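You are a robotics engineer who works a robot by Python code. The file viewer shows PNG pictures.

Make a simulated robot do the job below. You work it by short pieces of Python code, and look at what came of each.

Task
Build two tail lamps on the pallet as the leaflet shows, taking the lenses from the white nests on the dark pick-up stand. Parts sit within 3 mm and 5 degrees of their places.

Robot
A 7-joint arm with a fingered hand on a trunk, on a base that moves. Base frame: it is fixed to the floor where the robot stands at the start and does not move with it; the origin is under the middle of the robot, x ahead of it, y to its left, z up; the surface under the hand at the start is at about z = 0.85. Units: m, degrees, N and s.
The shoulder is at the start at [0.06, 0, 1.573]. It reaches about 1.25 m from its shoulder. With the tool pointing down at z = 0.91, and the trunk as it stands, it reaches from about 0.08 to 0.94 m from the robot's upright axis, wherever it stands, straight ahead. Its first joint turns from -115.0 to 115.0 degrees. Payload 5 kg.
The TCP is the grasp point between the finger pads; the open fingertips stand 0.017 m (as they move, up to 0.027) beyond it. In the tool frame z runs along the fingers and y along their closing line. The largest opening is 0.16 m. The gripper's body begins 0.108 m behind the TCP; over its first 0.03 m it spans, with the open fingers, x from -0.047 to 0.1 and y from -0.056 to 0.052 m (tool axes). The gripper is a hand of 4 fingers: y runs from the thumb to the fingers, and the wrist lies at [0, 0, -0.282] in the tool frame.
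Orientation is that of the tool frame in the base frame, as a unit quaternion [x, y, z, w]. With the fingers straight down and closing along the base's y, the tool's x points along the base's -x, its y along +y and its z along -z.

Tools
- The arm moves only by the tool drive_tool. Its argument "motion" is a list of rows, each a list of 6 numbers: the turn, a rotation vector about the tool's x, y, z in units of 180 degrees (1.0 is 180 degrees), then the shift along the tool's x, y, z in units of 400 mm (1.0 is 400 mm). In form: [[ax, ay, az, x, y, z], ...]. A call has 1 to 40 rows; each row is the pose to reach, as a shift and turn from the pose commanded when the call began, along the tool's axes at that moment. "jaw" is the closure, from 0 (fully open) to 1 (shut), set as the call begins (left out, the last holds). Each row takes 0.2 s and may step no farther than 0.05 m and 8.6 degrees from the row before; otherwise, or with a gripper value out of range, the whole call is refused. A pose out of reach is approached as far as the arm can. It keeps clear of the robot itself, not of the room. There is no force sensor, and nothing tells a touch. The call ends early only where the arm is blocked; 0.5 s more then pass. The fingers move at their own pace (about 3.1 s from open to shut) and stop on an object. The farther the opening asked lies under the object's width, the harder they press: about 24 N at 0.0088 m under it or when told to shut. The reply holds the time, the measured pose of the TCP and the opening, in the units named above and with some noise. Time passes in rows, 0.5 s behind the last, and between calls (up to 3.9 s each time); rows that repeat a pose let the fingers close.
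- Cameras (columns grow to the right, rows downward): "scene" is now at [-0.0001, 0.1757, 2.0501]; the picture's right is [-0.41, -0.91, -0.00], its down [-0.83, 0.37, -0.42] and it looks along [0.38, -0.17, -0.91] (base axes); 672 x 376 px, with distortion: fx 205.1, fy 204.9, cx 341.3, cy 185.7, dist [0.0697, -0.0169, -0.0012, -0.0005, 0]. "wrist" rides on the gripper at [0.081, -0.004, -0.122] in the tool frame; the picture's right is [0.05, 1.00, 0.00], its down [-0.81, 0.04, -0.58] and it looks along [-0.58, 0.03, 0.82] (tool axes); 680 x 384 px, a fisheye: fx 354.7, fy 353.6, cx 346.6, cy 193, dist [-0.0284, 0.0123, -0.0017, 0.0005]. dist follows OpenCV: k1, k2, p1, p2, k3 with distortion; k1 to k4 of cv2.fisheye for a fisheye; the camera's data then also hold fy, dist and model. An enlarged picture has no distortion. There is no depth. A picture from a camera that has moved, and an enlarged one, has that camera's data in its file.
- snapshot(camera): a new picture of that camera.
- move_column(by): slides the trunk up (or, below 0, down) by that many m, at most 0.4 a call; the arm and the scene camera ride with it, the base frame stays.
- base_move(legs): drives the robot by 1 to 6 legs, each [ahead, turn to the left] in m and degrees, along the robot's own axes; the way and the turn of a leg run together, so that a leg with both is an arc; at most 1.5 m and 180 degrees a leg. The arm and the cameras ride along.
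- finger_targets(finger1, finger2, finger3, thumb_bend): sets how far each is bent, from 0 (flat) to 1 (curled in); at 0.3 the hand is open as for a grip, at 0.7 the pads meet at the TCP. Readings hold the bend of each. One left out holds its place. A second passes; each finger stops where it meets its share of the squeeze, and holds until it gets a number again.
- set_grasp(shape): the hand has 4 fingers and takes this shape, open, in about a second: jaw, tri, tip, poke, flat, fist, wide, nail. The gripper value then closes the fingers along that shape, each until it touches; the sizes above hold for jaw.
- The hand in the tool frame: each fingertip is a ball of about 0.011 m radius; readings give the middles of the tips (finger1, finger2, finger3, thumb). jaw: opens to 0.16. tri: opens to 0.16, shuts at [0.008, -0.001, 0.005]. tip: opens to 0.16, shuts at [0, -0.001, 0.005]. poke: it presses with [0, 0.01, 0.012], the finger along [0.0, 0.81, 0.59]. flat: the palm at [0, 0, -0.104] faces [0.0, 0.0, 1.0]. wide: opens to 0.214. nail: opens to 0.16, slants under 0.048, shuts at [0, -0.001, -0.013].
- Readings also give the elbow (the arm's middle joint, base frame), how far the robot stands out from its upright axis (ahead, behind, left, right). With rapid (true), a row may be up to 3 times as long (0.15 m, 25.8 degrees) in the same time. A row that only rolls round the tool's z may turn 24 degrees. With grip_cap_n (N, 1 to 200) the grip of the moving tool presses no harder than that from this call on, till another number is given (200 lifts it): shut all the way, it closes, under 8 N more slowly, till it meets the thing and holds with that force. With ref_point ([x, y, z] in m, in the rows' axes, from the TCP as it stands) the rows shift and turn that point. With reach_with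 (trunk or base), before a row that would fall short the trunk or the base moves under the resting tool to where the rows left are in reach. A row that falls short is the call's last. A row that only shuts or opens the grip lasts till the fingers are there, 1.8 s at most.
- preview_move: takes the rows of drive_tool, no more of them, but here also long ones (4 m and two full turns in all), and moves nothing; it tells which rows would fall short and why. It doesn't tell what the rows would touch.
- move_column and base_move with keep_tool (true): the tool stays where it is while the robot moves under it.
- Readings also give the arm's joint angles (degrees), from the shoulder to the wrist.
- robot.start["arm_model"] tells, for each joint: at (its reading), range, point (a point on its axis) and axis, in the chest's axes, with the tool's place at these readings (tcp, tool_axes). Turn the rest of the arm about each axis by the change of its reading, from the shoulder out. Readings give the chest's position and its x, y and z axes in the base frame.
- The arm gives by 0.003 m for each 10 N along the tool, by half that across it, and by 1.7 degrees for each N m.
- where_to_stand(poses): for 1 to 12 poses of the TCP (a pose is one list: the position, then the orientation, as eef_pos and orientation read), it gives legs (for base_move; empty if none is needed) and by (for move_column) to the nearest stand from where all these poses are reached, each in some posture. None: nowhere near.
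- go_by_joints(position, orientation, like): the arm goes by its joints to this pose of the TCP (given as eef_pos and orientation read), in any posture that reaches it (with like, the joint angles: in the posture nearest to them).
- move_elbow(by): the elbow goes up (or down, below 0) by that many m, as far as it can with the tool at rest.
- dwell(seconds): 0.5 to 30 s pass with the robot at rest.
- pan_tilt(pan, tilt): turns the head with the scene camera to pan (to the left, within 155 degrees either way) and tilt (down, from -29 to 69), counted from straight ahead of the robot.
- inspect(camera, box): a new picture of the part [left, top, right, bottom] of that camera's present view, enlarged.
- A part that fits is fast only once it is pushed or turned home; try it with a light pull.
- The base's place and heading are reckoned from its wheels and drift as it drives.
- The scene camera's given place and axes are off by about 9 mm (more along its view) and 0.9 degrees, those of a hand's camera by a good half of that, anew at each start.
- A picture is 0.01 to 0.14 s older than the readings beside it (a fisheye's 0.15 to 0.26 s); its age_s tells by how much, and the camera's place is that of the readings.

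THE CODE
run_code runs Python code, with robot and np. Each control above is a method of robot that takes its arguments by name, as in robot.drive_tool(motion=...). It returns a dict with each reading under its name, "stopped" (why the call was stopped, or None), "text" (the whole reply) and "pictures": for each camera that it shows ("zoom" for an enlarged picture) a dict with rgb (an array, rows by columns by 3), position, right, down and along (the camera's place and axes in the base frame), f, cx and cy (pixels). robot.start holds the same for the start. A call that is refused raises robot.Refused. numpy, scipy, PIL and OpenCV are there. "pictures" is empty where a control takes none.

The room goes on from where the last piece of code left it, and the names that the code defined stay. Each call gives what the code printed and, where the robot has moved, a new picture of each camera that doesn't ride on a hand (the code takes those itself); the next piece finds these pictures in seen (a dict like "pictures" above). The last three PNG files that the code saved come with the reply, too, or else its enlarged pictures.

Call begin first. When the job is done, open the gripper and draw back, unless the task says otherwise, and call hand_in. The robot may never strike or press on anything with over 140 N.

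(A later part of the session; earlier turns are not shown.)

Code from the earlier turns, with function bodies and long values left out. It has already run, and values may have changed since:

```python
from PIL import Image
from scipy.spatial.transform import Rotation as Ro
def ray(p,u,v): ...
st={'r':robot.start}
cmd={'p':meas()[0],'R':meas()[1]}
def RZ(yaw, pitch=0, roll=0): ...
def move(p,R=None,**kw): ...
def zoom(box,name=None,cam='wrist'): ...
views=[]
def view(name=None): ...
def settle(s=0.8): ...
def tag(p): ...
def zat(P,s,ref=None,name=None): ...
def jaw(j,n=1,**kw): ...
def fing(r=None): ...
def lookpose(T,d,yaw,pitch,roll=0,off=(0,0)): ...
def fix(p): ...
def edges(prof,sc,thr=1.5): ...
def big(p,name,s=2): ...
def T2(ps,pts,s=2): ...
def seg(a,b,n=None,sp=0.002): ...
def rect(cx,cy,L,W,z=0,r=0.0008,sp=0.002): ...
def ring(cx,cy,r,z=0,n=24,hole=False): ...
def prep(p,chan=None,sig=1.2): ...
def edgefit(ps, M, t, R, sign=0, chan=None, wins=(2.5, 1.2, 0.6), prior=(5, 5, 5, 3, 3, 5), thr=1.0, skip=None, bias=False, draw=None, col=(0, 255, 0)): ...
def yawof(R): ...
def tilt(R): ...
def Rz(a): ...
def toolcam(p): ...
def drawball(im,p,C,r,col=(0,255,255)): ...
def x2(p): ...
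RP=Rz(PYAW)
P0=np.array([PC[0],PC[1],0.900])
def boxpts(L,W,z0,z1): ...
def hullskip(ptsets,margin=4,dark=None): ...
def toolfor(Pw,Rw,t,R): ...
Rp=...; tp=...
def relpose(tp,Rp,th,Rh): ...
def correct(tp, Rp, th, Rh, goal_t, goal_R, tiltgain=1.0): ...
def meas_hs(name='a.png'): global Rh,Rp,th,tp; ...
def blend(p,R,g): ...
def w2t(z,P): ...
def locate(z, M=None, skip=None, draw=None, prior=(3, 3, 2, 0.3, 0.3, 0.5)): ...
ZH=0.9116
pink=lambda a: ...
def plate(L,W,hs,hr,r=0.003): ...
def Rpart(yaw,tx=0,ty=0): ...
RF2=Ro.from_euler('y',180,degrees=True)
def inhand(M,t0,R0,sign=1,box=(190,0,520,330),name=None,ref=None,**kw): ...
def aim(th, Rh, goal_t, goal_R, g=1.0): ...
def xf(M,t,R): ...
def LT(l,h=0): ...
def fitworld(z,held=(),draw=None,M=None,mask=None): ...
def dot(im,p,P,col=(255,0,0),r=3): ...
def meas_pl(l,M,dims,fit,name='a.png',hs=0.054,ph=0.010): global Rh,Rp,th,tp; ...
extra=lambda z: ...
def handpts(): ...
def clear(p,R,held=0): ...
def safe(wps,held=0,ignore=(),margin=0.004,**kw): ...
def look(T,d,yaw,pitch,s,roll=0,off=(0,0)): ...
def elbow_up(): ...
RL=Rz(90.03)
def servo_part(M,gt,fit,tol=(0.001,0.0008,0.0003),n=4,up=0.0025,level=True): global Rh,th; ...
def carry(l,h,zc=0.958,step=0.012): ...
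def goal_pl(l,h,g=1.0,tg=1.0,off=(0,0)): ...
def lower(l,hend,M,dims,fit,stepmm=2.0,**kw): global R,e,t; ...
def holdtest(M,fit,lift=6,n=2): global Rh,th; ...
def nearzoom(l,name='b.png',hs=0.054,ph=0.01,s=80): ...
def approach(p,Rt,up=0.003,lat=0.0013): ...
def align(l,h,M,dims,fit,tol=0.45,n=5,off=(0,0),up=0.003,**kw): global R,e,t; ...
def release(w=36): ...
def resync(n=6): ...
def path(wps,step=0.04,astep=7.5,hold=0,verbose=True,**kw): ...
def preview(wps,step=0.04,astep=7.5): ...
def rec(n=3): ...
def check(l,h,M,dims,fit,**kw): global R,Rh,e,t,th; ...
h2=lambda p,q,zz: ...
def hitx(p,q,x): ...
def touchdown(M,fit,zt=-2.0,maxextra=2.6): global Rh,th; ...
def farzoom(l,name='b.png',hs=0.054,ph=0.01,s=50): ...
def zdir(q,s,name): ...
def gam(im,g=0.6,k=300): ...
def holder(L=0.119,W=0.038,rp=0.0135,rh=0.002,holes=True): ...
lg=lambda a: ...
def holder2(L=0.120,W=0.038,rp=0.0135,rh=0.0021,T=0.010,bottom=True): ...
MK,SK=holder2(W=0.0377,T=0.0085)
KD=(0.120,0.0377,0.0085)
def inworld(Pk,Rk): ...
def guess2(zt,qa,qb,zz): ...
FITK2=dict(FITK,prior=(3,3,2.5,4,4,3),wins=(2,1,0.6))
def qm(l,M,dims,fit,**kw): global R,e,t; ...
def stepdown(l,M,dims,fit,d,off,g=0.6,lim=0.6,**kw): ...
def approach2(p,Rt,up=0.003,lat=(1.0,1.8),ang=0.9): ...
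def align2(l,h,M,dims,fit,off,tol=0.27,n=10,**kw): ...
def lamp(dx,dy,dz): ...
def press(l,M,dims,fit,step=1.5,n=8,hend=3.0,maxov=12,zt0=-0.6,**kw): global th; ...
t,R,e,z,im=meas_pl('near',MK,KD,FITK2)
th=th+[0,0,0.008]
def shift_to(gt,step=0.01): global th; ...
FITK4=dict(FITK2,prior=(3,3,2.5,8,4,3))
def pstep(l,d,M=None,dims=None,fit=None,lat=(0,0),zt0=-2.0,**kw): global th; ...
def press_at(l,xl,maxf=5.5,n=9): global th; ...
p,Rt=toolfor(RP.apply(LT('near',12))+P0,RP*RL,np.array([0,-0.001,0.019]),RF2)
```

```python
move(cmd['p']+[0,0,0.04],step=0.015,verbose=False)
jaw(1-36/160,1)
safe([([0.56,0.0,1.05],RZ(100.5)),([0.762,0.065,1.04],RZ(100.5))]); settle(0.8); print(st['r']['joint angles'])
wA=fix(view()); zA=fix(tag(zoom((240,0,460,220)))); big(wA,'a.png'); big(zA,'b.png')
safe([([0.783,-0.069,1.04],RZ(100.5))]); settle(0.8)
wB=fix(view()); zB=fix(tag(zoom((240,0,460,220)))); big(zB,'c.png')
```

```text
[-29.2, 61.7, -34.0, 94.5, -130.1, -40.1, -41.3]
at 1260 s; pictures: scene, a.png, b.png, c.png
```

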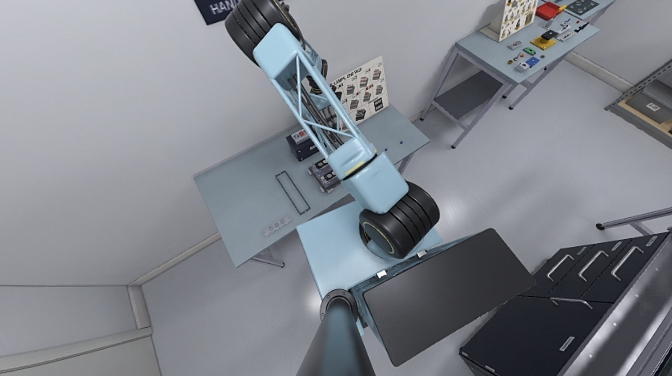

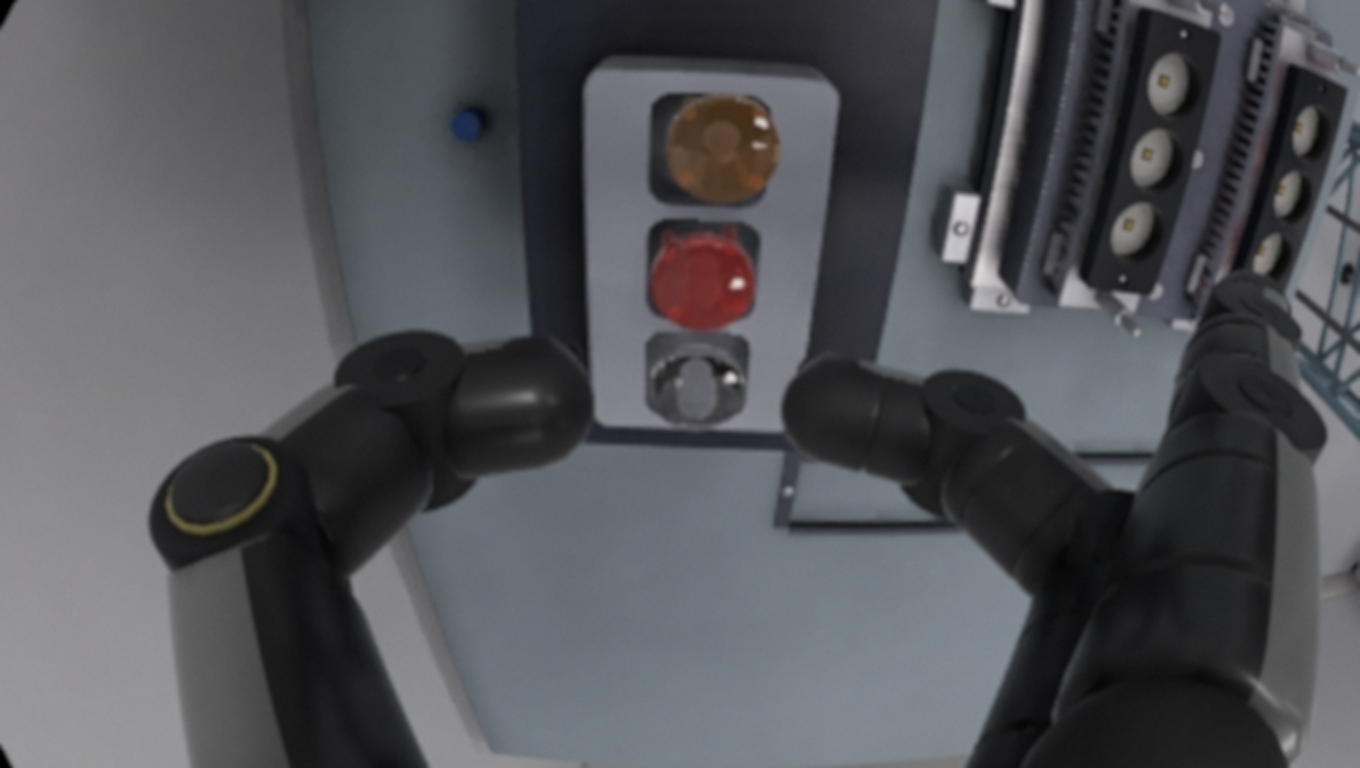

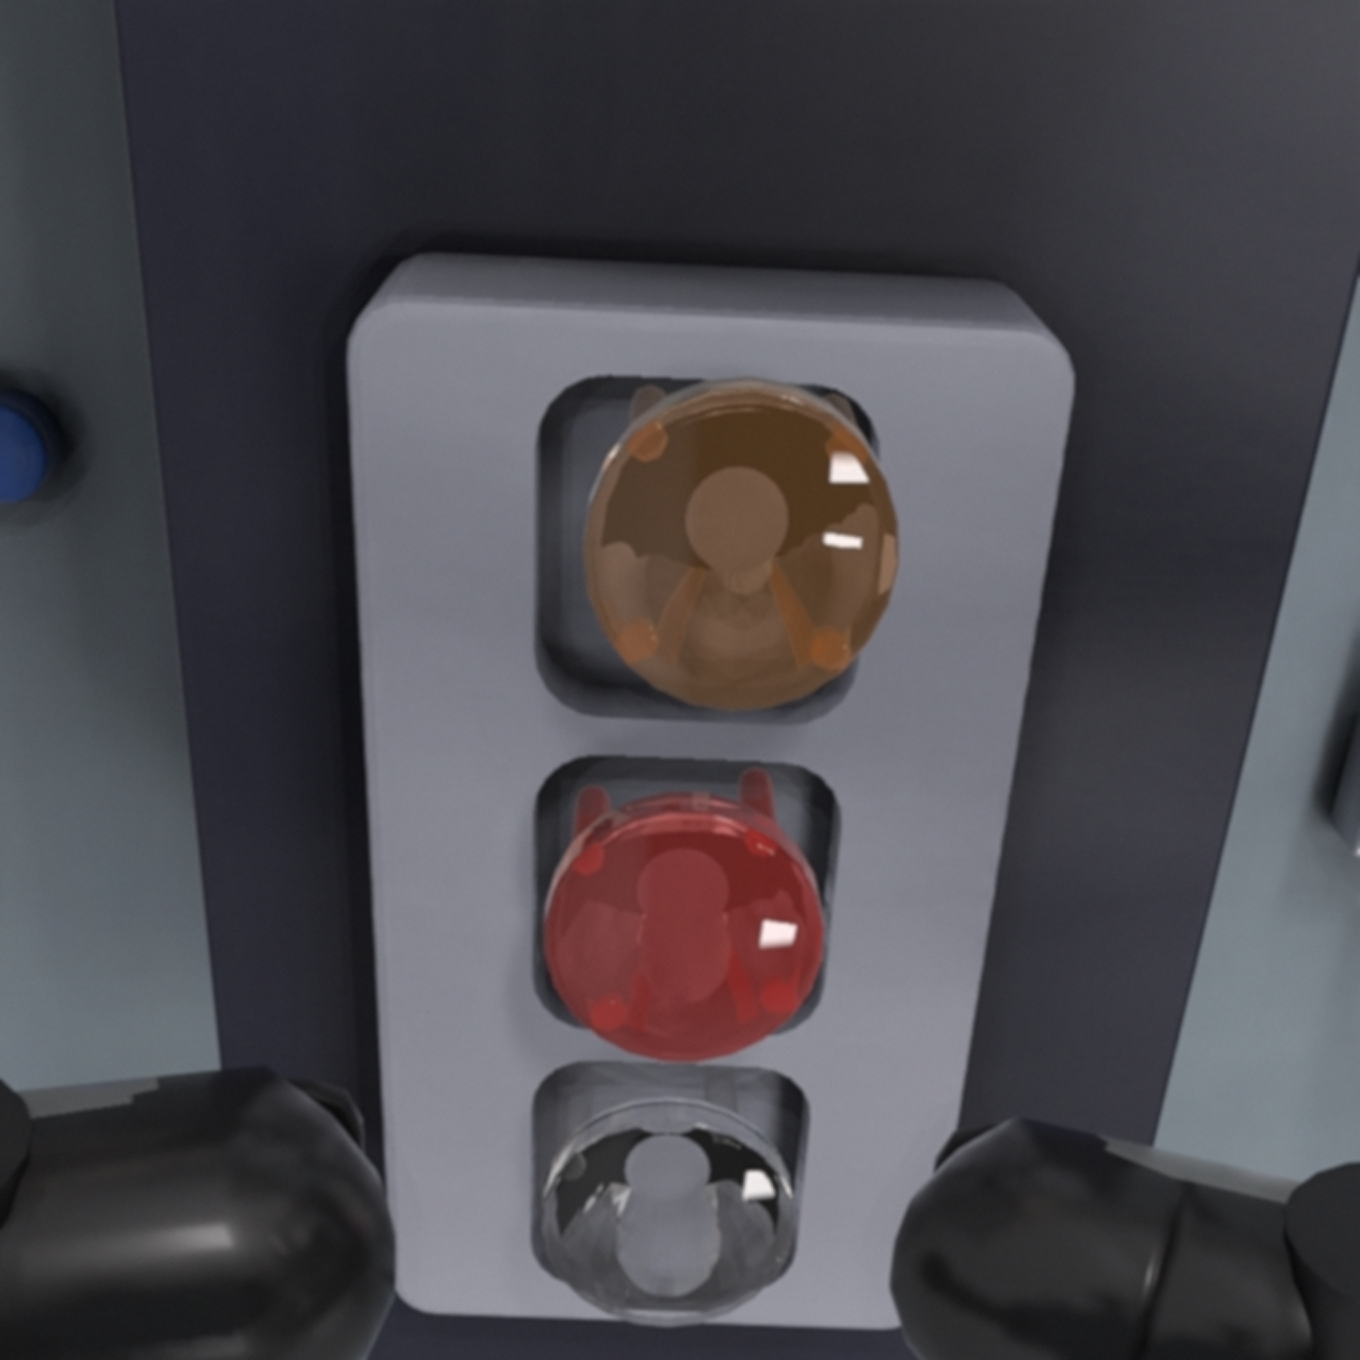

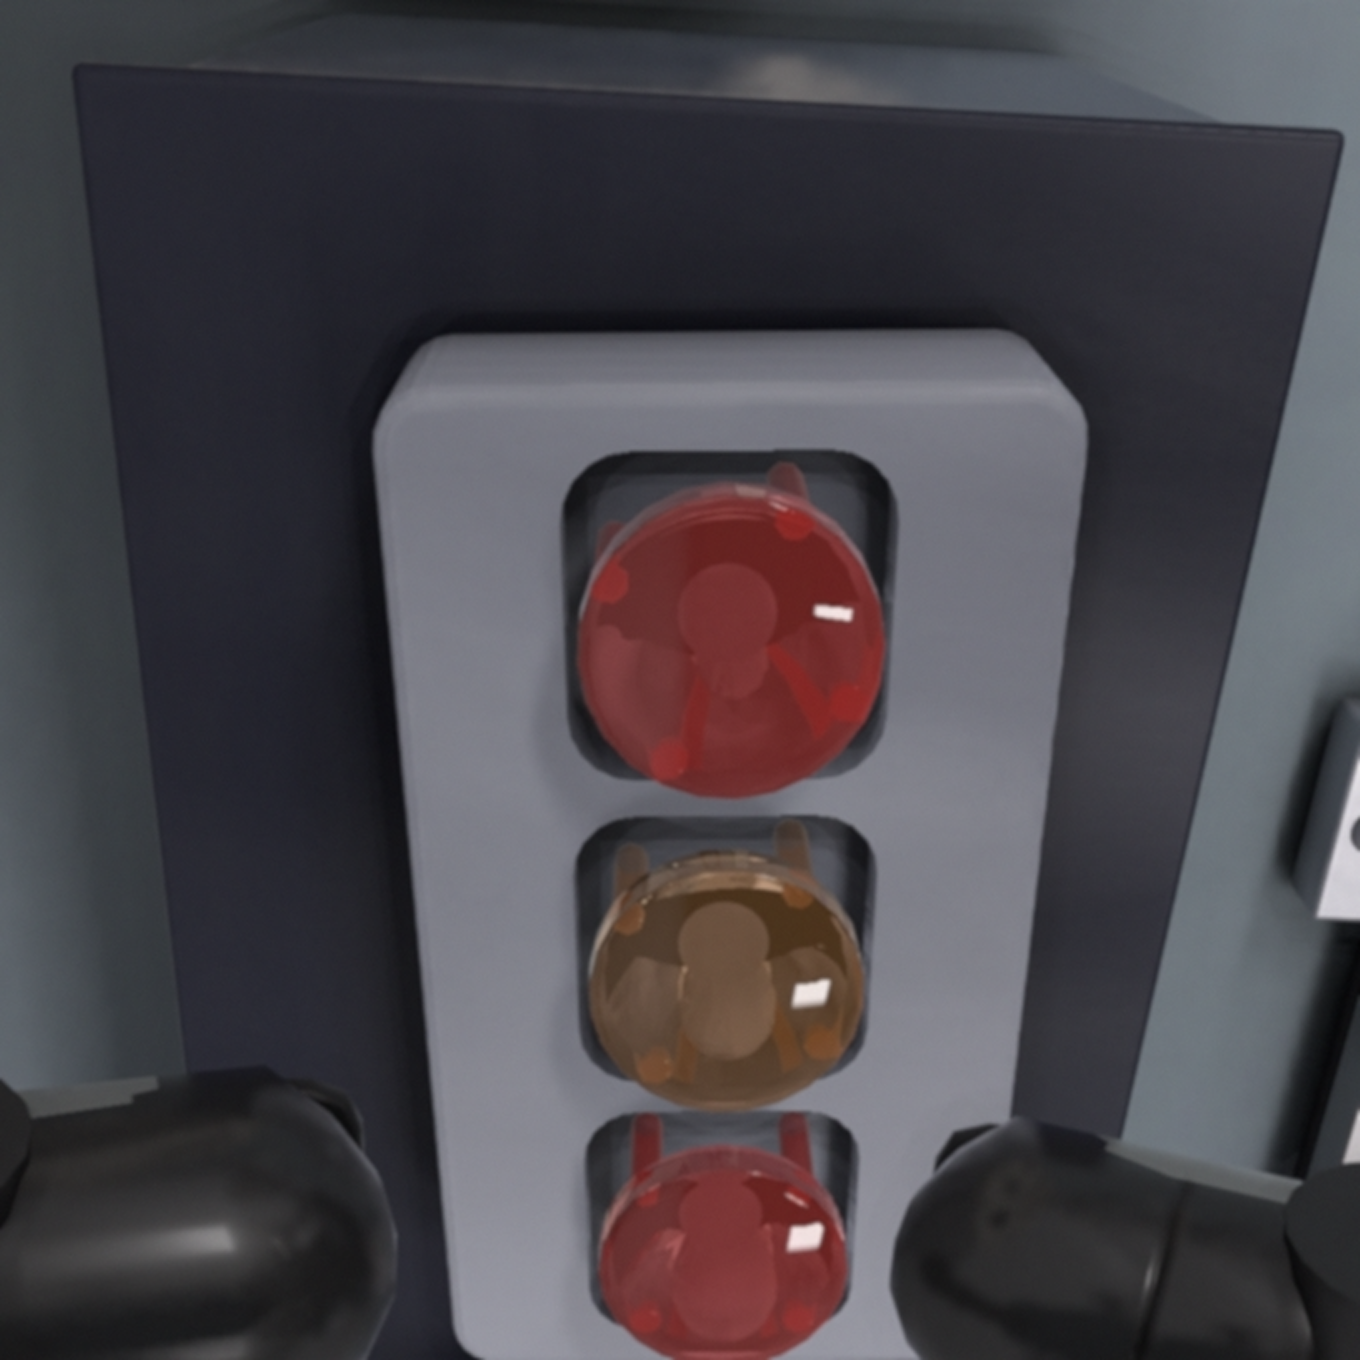

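```python
LV=[zA,zB]
for P in ([0.780,-0.045,1.035],[0.774,-0.012,1.035],[0.760,0.09,1.035],[0.753,0.125,1.035]):
    safe([(P,RZ(100.5))]); settle(0.8); LV.append(fix(tag(zoom((240,0,460,220)))))
T=np.array([0.762,0.065,0.993])
p,R=lookpose(T,0.25,10.5,48); print(p,clear(p,R),preview([(p,R)])[:60])
safe([([0.70,0.08,1.06],RZ(100.5)),([0.66,0.05,1.06],RZ(10.5,20)),(p,R)]); settle(0.8)
w=fix(view()); zS=fix(zat(T,120,w)); Image.fromarray(x2(zS)[::-1,::-1]).save('a.png'); big(LV[4],'b.png'); big(LV[5],'c.png')
```

```text
[0.6611 0.0428 1.0008] {'pallet': 0.048308950199401755, 'stand': 0.053582258241385294, 'table': 0.12159806014528274, 'leaflet': 1} every row is in reach
fingertips at the last pose, as now be
at 1273 s; pictures: scene, a.png, b.png, c.png
```

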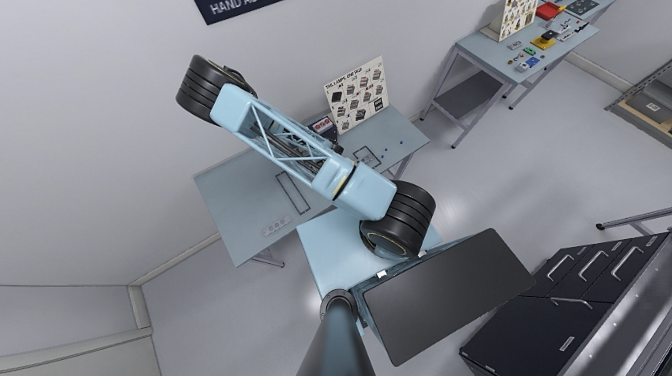

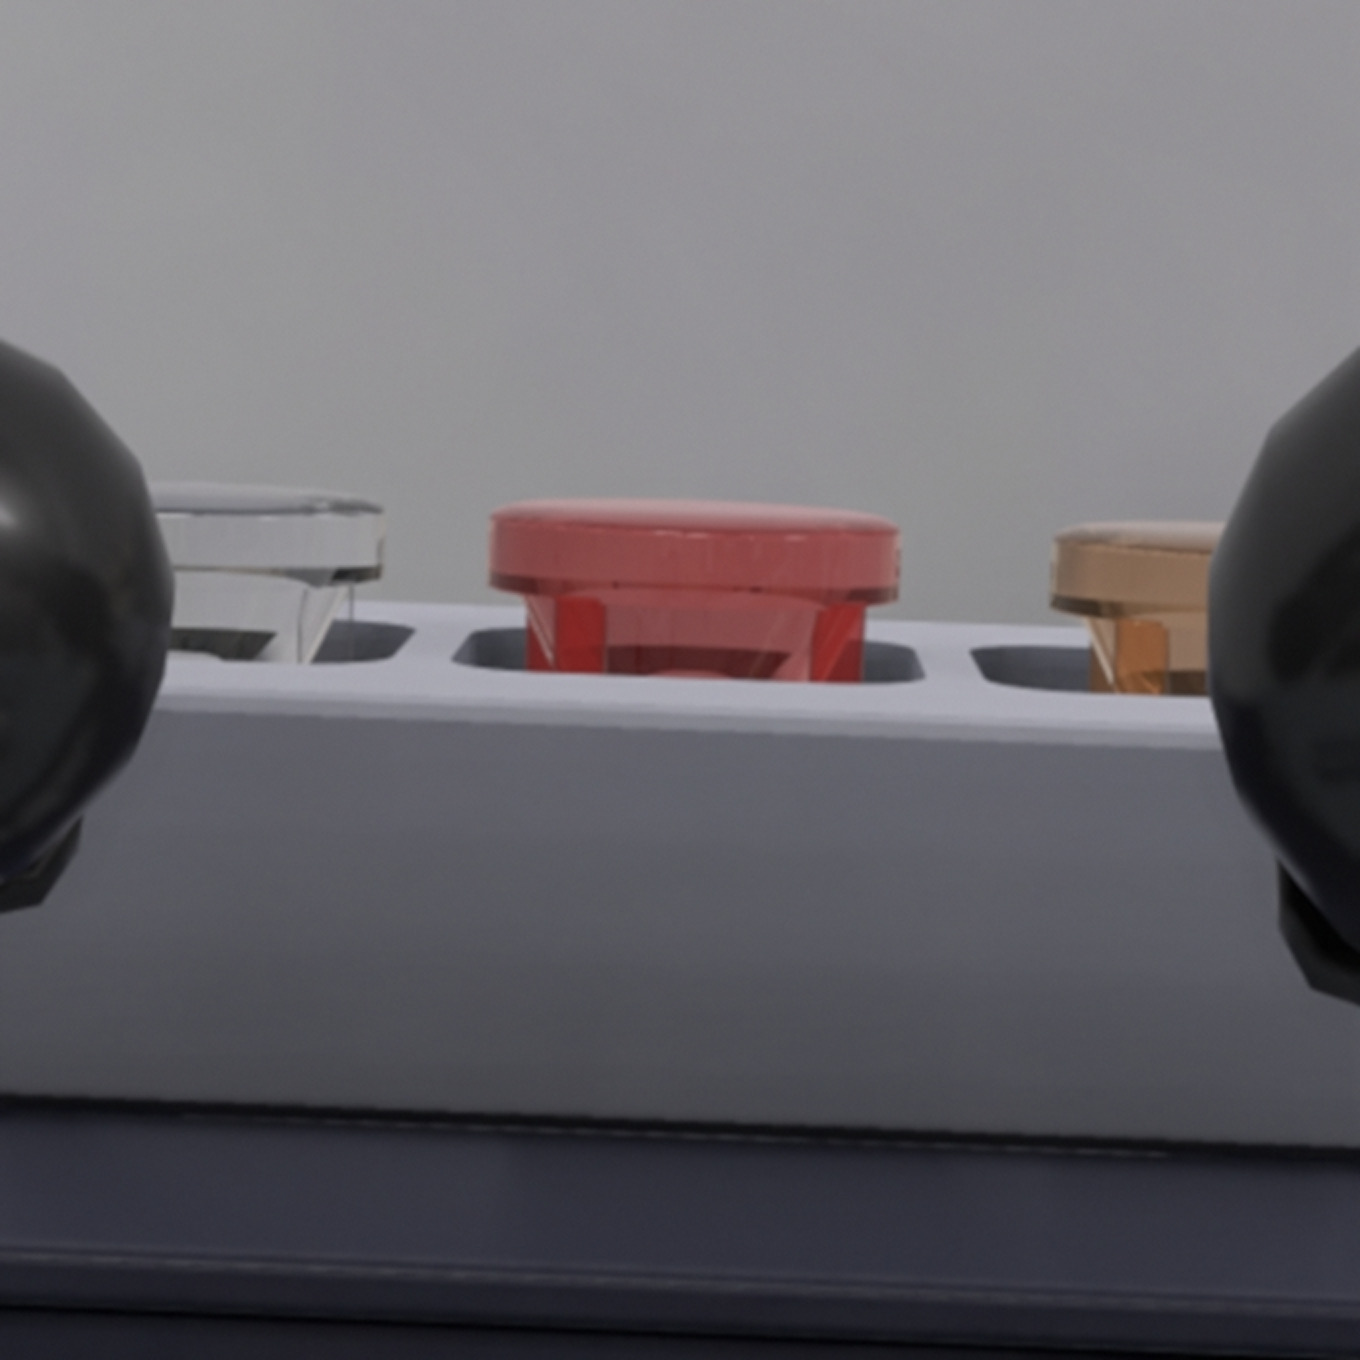

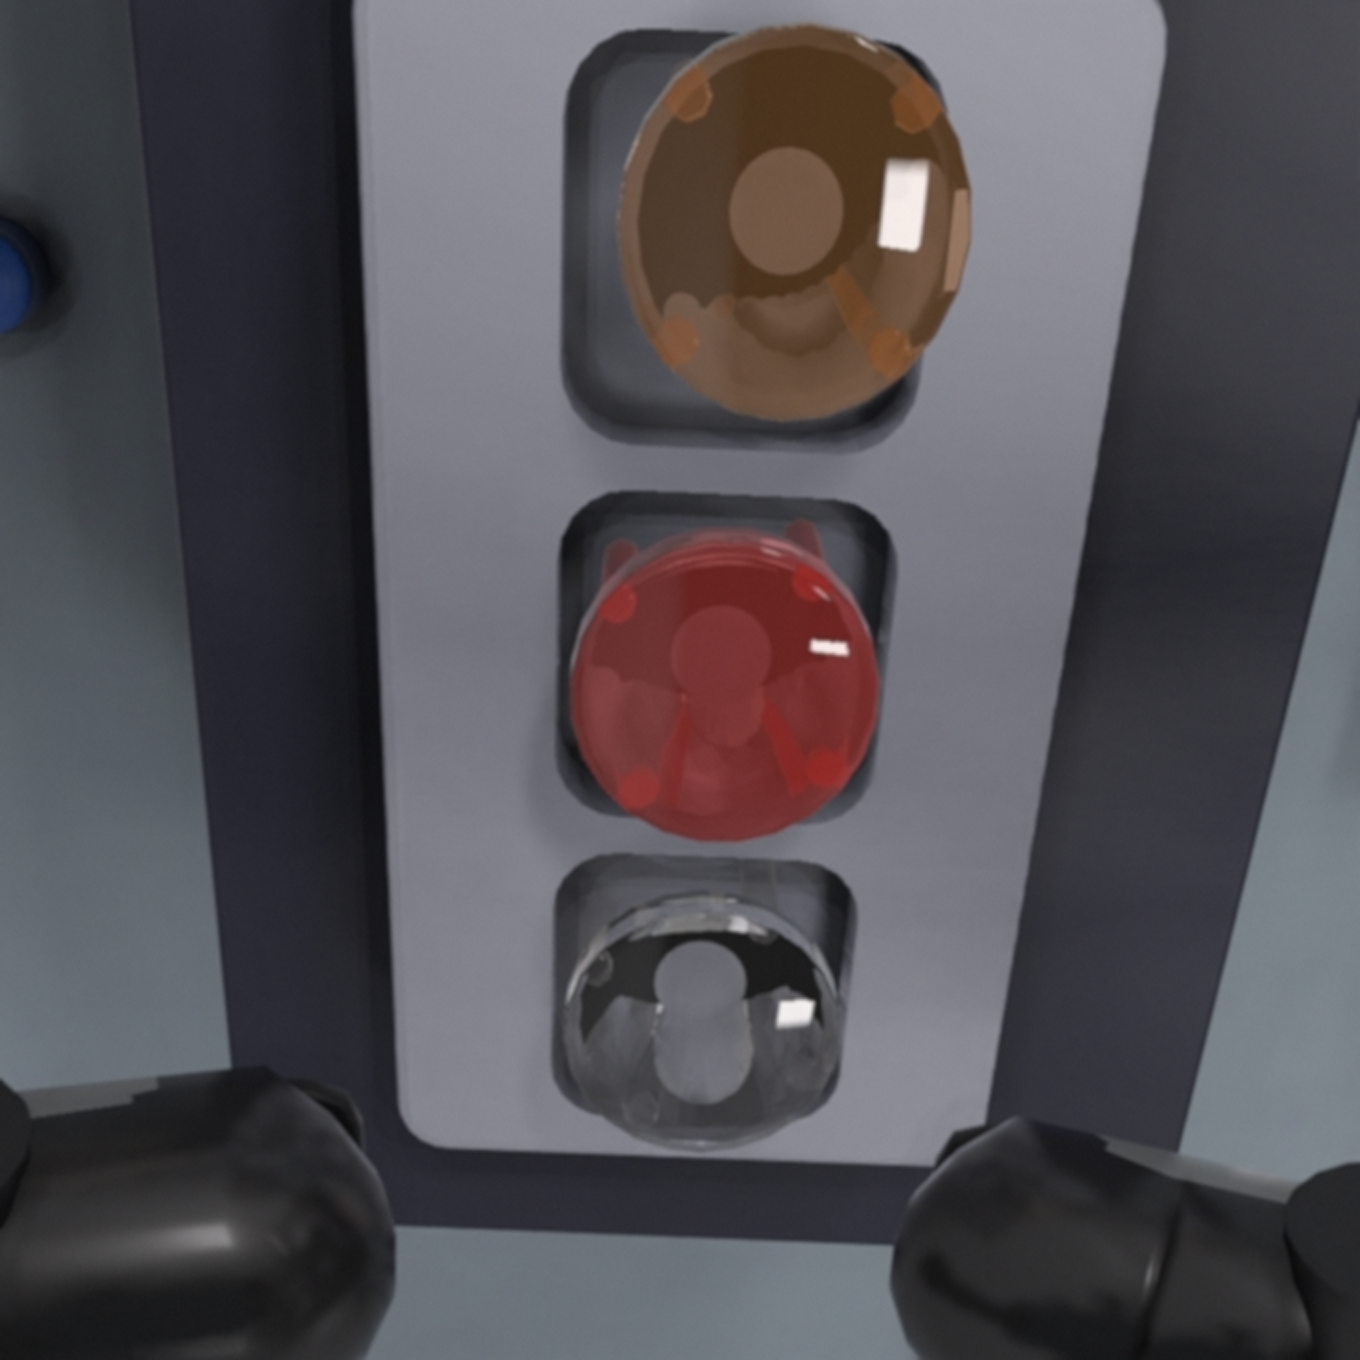

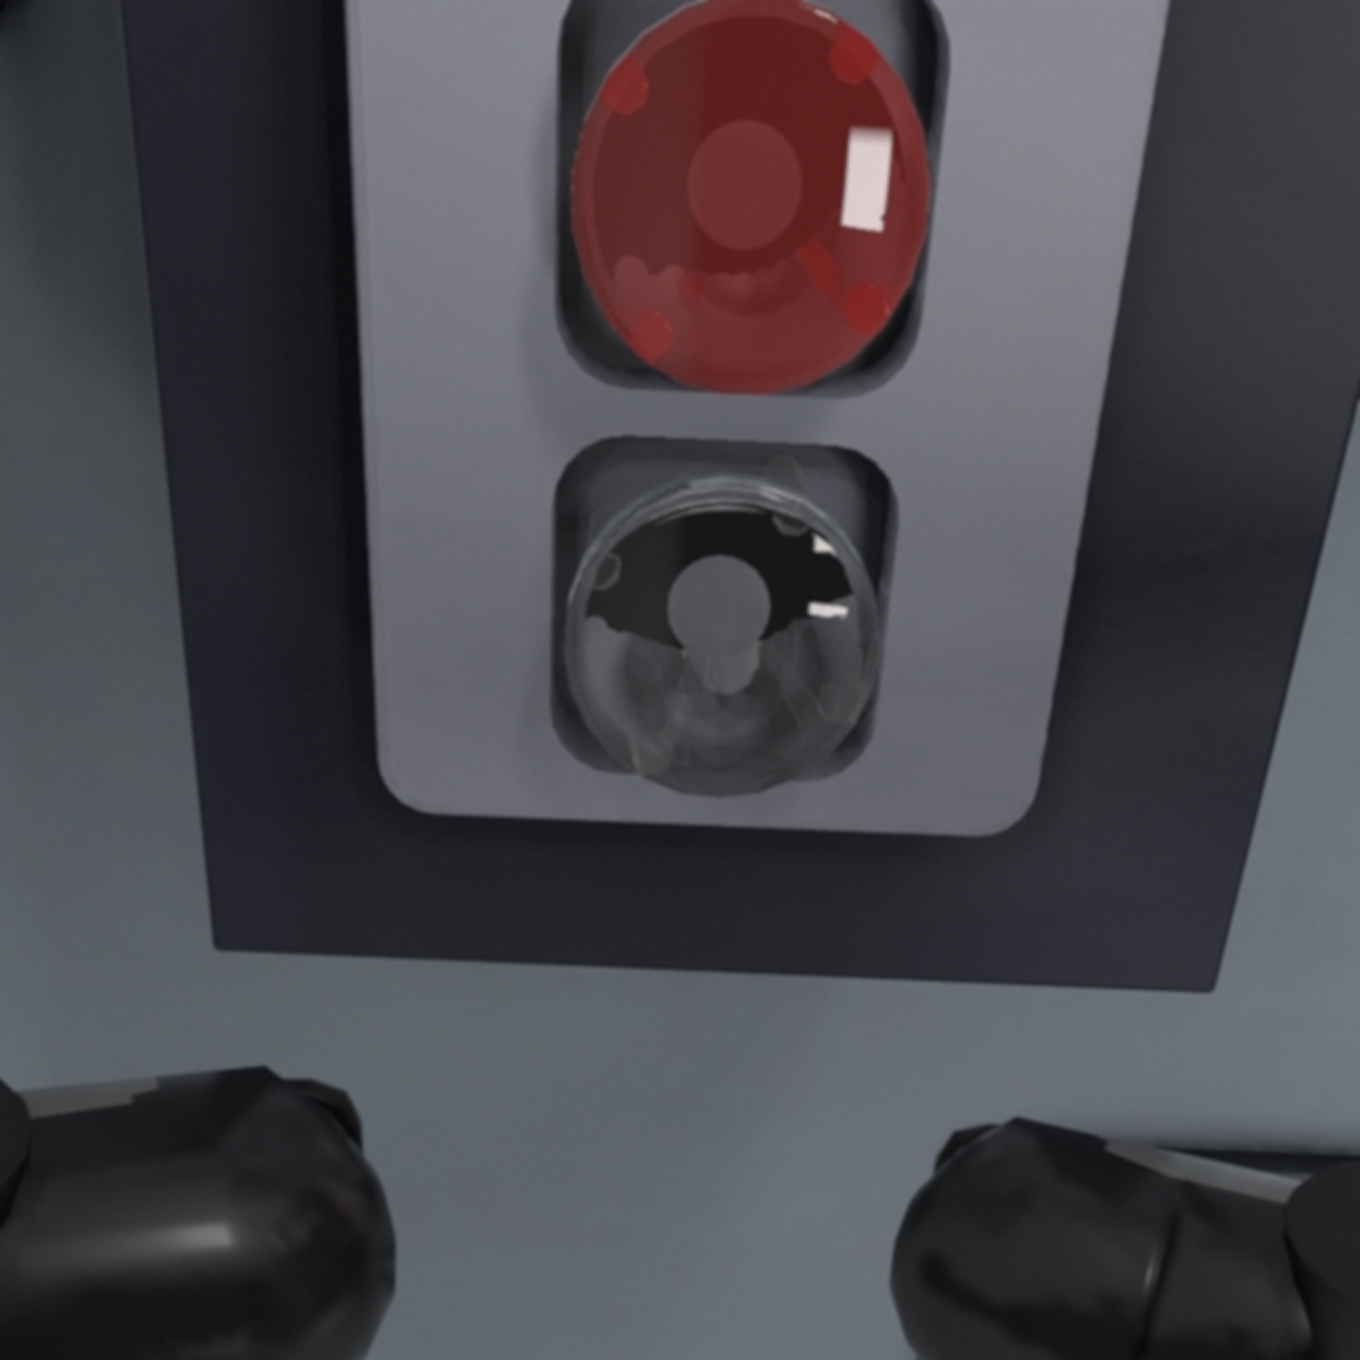

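```python
def lensM(cam,r=0.0125,T=0.004,n=72,gap=0.0):
    # cam: camera position in the lens frame (origin: top centre, z up)
    d=np.array(cam[:2]); D=np.linalg.norm(d); d=d/D
    a=ring(0,0,r,0,n); b=ring(0,0,r,-T,n); k=min(r/D,1)
    ca=a[:,:2]@d/r
    return np.vstack([a[ca<k-gap],b[ca>k+gap]])
sat=lambda a: 1.5*(a[...,0]-a[...,2])
def lensfit_world(ps,P,r,chan=sat,sign=1):
    # joint fit over views, each with its own silhouette
    out=[]
    for p in ps:
        M=lensM(p['position']-P,r); t,R,info=edgefit([p],M,P,Ro.identity(),sign,chan=chan,wins=(3,1.5,0.6),prior=(4,4,4,.01,.01,.01)); out.append(t); print('   ',t.round(4),info)
    return np.array(out)
Pr,er=T2([zA,LV[4],LV[5],zS],[(684,934),(724,692),(751,195),(1359-696,1359-516)]); print(Pr,er)
for r in (0.012,0.0125):
    print(r); lensfit_world([zA,LV[4]],Pr,r)
u=[(1359-490,1359-540),(1359-901,1359-555)]
print('dia from side',np.linalg.norm(ray(zS,u[0][0]/2,u[0][1]/2)-ray(zS,u[1][0]/2,u[1][1]/2))*np.linalg.norm(Pr-zS['position']))
print('leg foot',T2([zA,LV[4]],[(756,783),(801,535)]),T2([zA,LV[4]],[(593,800),(620,556)]))
big(LV[3],'a.png'); big(LV[2],'b.png')
```

```text
[0.7591 0.0631 1.0036] [0.31 0.76 0.16 0.76]
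0.012
    [0.76   0.0587 1.0137] {'n': 70, 'inl': 60, 'med': 0.057, 'bias': np.float64(0.0)}
    [0.7602 0.0601 1.0122] {'n': 62, 'inl': 53, 'med': 0.064, 'bias': np.float64(0.0)}
0.0125
    [0.7593 0.0616 1.0079] {'n': 70, 'inl': 60, 'med': 0.049, 'bias': np.float64(0.0)}
    [0.7596 0.062  1.0064] {'n': 62, 'inl': 52, 'med': 0.06, 'bias': np.float64(0.0)}
dia from side 0.02573478097469945
leg foot (array([0.7549, 0.0514, 0.9929]), array([0.31, 0.31])) (array([0.7694, 0.0566, 0.9928]), array([0.3, 0.3]))
at 1273 s; pictures: a.png, b.png
```

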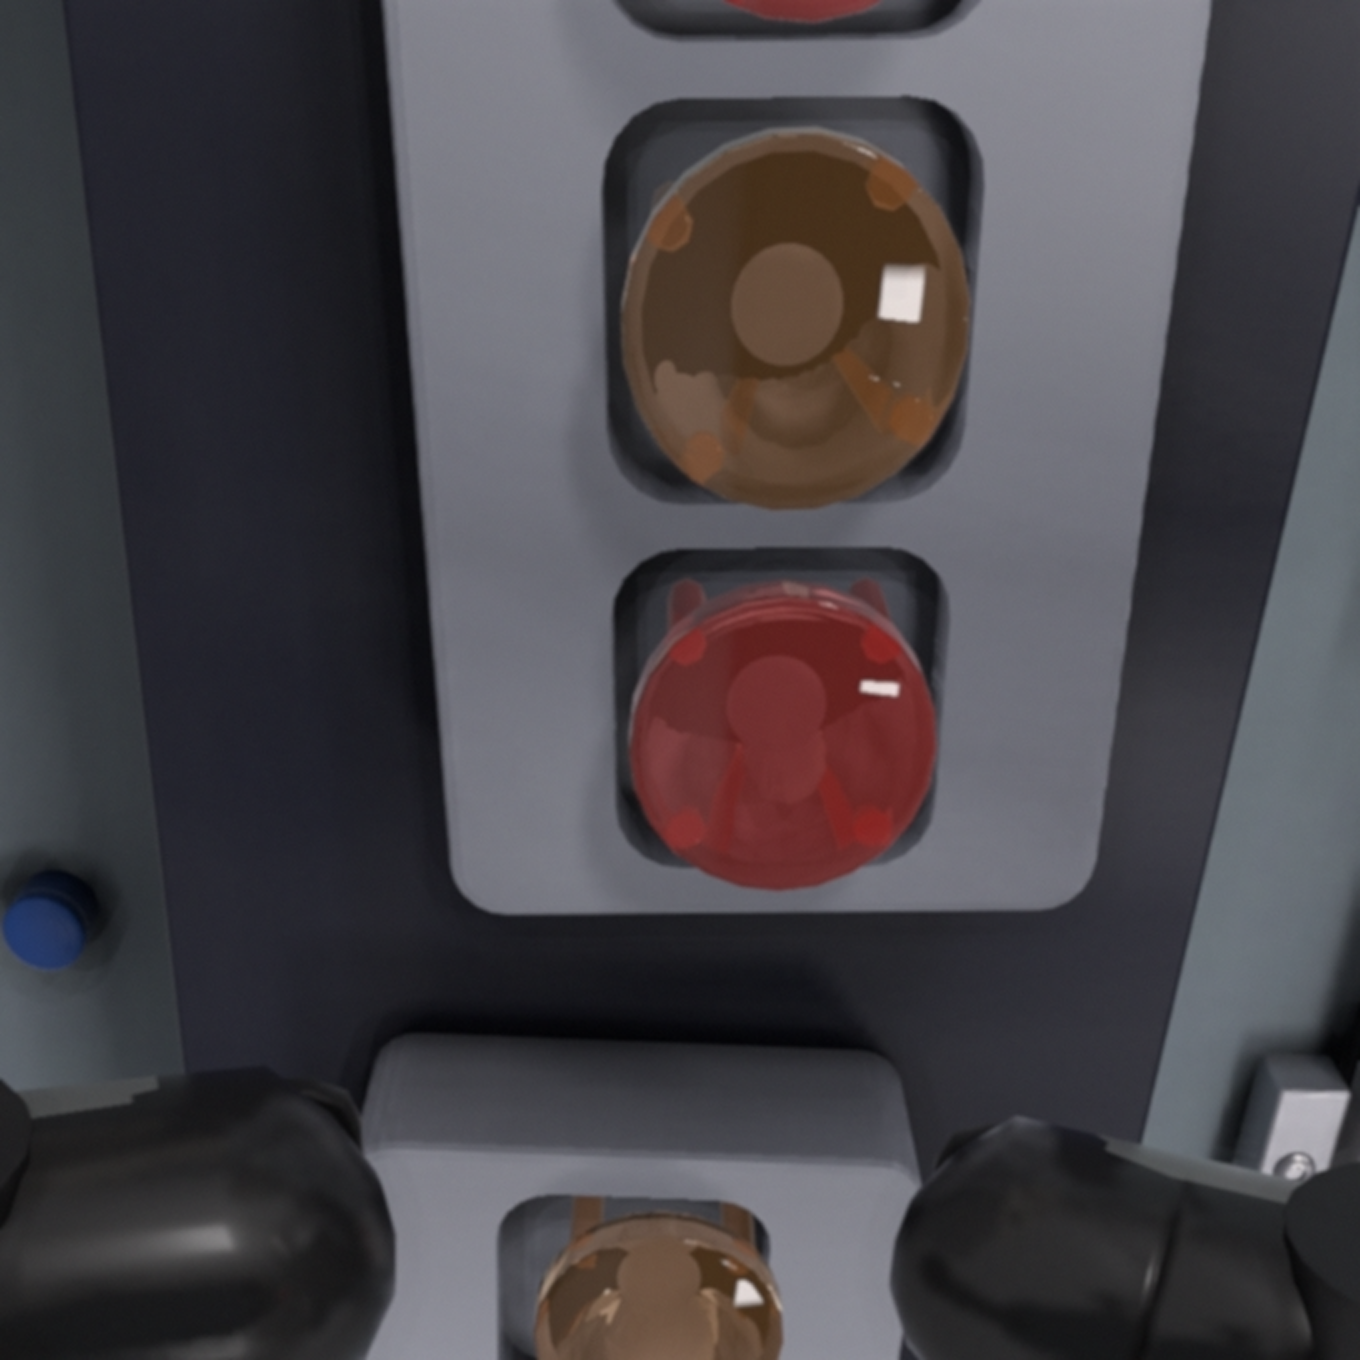

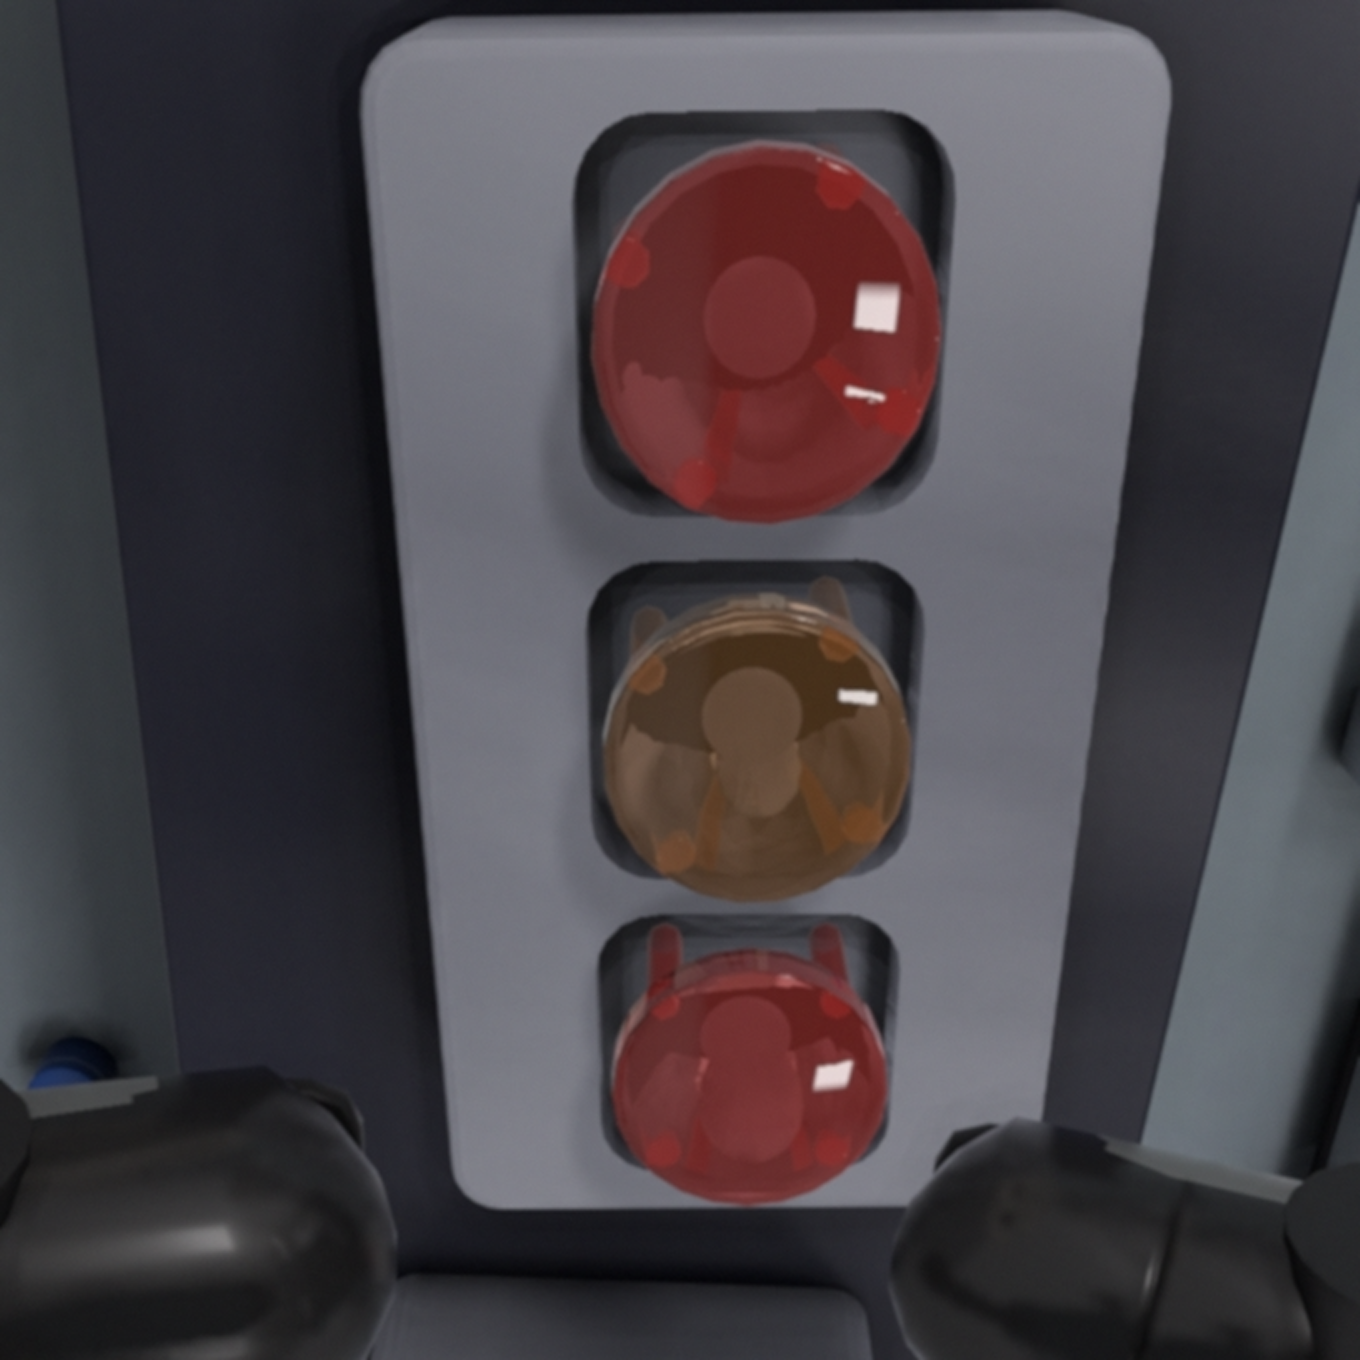

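```python
ZL=1.0036; RLn=0.01285
legs={'amberL':(LV[4],[(690,98),(915,105),(890,350),(678,342)]),'redL':(LV[5],[(627,90),(853,60),(866,307),(652,335)]),'clear':(LV[5],[(603,570),(790,520),(838,703),(650,752)]),
'redR2':(LV[2],[(627,262),(840,185),(898,410),(696,483)]),'amberR':(LV[3],[(669,227),(890,187),(912,420),(703,455)]),'redR1':(LV[3],[(686,646),(881,645),(873,828),(685,828)])}
def legyaw(Q):
    c=Q.mean(0); a=np.arctan2(Q[:,1]-c[1],Q[:,0]-c[0]); m=np.degrees(np.angle(np.exp(4j*a).sum())/4)-45
    return (m-100.55+45)%90-45
LN={}
for k,(p,qs) in legs.items():
    Q=np.array([h2(p,q,ZL-0.0027) for q in qs]); c=Q.mean(0); c[2]=ZL
    LN[k]=dict(P=c,dy=legyaw(Q)); print(k,c.round(4),'legs off by %.1f deg'%LN[k]['dy'],'r',(np.linalg.norm(Q[:,:2]-c[:2],axis=1)*1000).round(1))
```

```text
amberL [0.7628 0.0283 1.0036] legs off by 0.5 deg r [11.3 11.4 11.3 11.4]
redL [0.759  0.0641 1.0036] legs off by 9.1 deg r [11.3 11.3 11.4 11.4]
clear [0.7532 0.0957 1.0036] legs off by 17.7 deg r [11.1 11.  11.4 11.4]
redR2 [ 0.7824 -0.0986  1.0036] legs off by 21.4 deg r [11.7 11.5 11.6 11.7]
amberR [ 0.7746 -0.067   1.0036] legs off by 12.2 deg r [11.5 11.4 11.6 11.4]
redR1 [ 0.767  -0.0356  1.0036] legs off by 3.2 deg r [11.5 11.4 11.6 11.5]
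at 1273 s; pictures: none, as the robot has not moved
```

```python
CAMT=toolcam(views[0])['position']; print(CAMT)
def lens_in(t0,chan=sat,sign=1,box=(250,70,450,270),name='a.png',R0=None,zprior=0.01,tiltprior=0.01,wins=(2.5,1.2,0.6),gap=0.0,quiet=False):
    z=fix(tag(zoom(box))); zt=toolcam(z); im=x2(z); R0=RF2 if R0 is None else R0
    M=lensM(R0.inv().apply(CAMT-t0),RLn,gap=gap)
    tips=np.array(st['r']['fingertips'])
    def sk(p,uv,P):
        out=np.zeros(len(P),bool); d=P-CAMT; L=np.linalg.norm(d,axis=1); d=d/L[:,None]
        for C,r in((tips[1],0.0128),(tips[3],0.014)):
            for o in(0,0.008):
                c=C+[0,np.sign(C[1])*o,0]-CAMT; s=d@c; out|=np.sqrt(np.maximum(c@c-s*s,0))<r
        return out
    t,R,info=edgefit([zt],M,t0,R0,sign,chan=chan,wins=wins,prior=(4,4,zprior,tiltprior,tiltprior,.01),draw=[im],skip=sk,thr=0.6)
    if not quiet: print('lens in tool',(t*1000).round(2),np.degrees((R*RF2.inv()).as_rotvec()).round(1),info)
    if name: Image.fromarray(im).save(name)
    return t,R,z,im
def hover_lens(k,zt=0.016):
    L=LN[k]; Rt=RZ(100.55+L['dy']); p=L['P']-Rt.apply([0,-0.0013,zt]); return p,Rt
jaw(1-34/160,1,grip_cap_n=5)
p,Rt=hover_lens('redR1')
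safe([([0.66,0.03,1.06],RZ(10.5,20)),([0.70,-0.02,1.06],RZ(100.5)),([p[0],p[1],1.045],Rt)]); safe([(p,Rt)],step=0.012,ignore=('stand',)); settle(0.8); print(st['r']['joint angles']); fing()
t0=cmd['R'].inv().apply(LN['redR1']['P']-cmd['p'])
tl,Rl,z,im=lens_in(t0); tl2,_,z,im=lens_in(tl,zprior=4,name='b.png')
```

```text
[ 0.0814 -0.0029 -0.121 ]
[-21.7, 64.3, -35.2, 93.6, -126.7, -40.5, -54.5]
1279.8 nail w 0.0346 bend [0.01, 0.66, 0.02, 0.52] tips [[30.2, 125.1, -15.4], [0.5, 27.0, -12.8], [-30.0, 124.1, -15.1], [-0.2, -29.6, -14.0]]
lens in tool [ 0.63 -2.75 16.  ] [ 0. -0. -0.] {'n': 71, 'inl': 49, 'med': 0.121, 'bias': np.float64(0.0)}
lens in tool [ 1.64 -2.76 14.49] [ 0. -0. -0.] {'n': 69, 'inl': 60, 'med': 0.033, 'bias': np.float64(0.0)}
at 1280 s; pictures: scene, a.png, b.png
```

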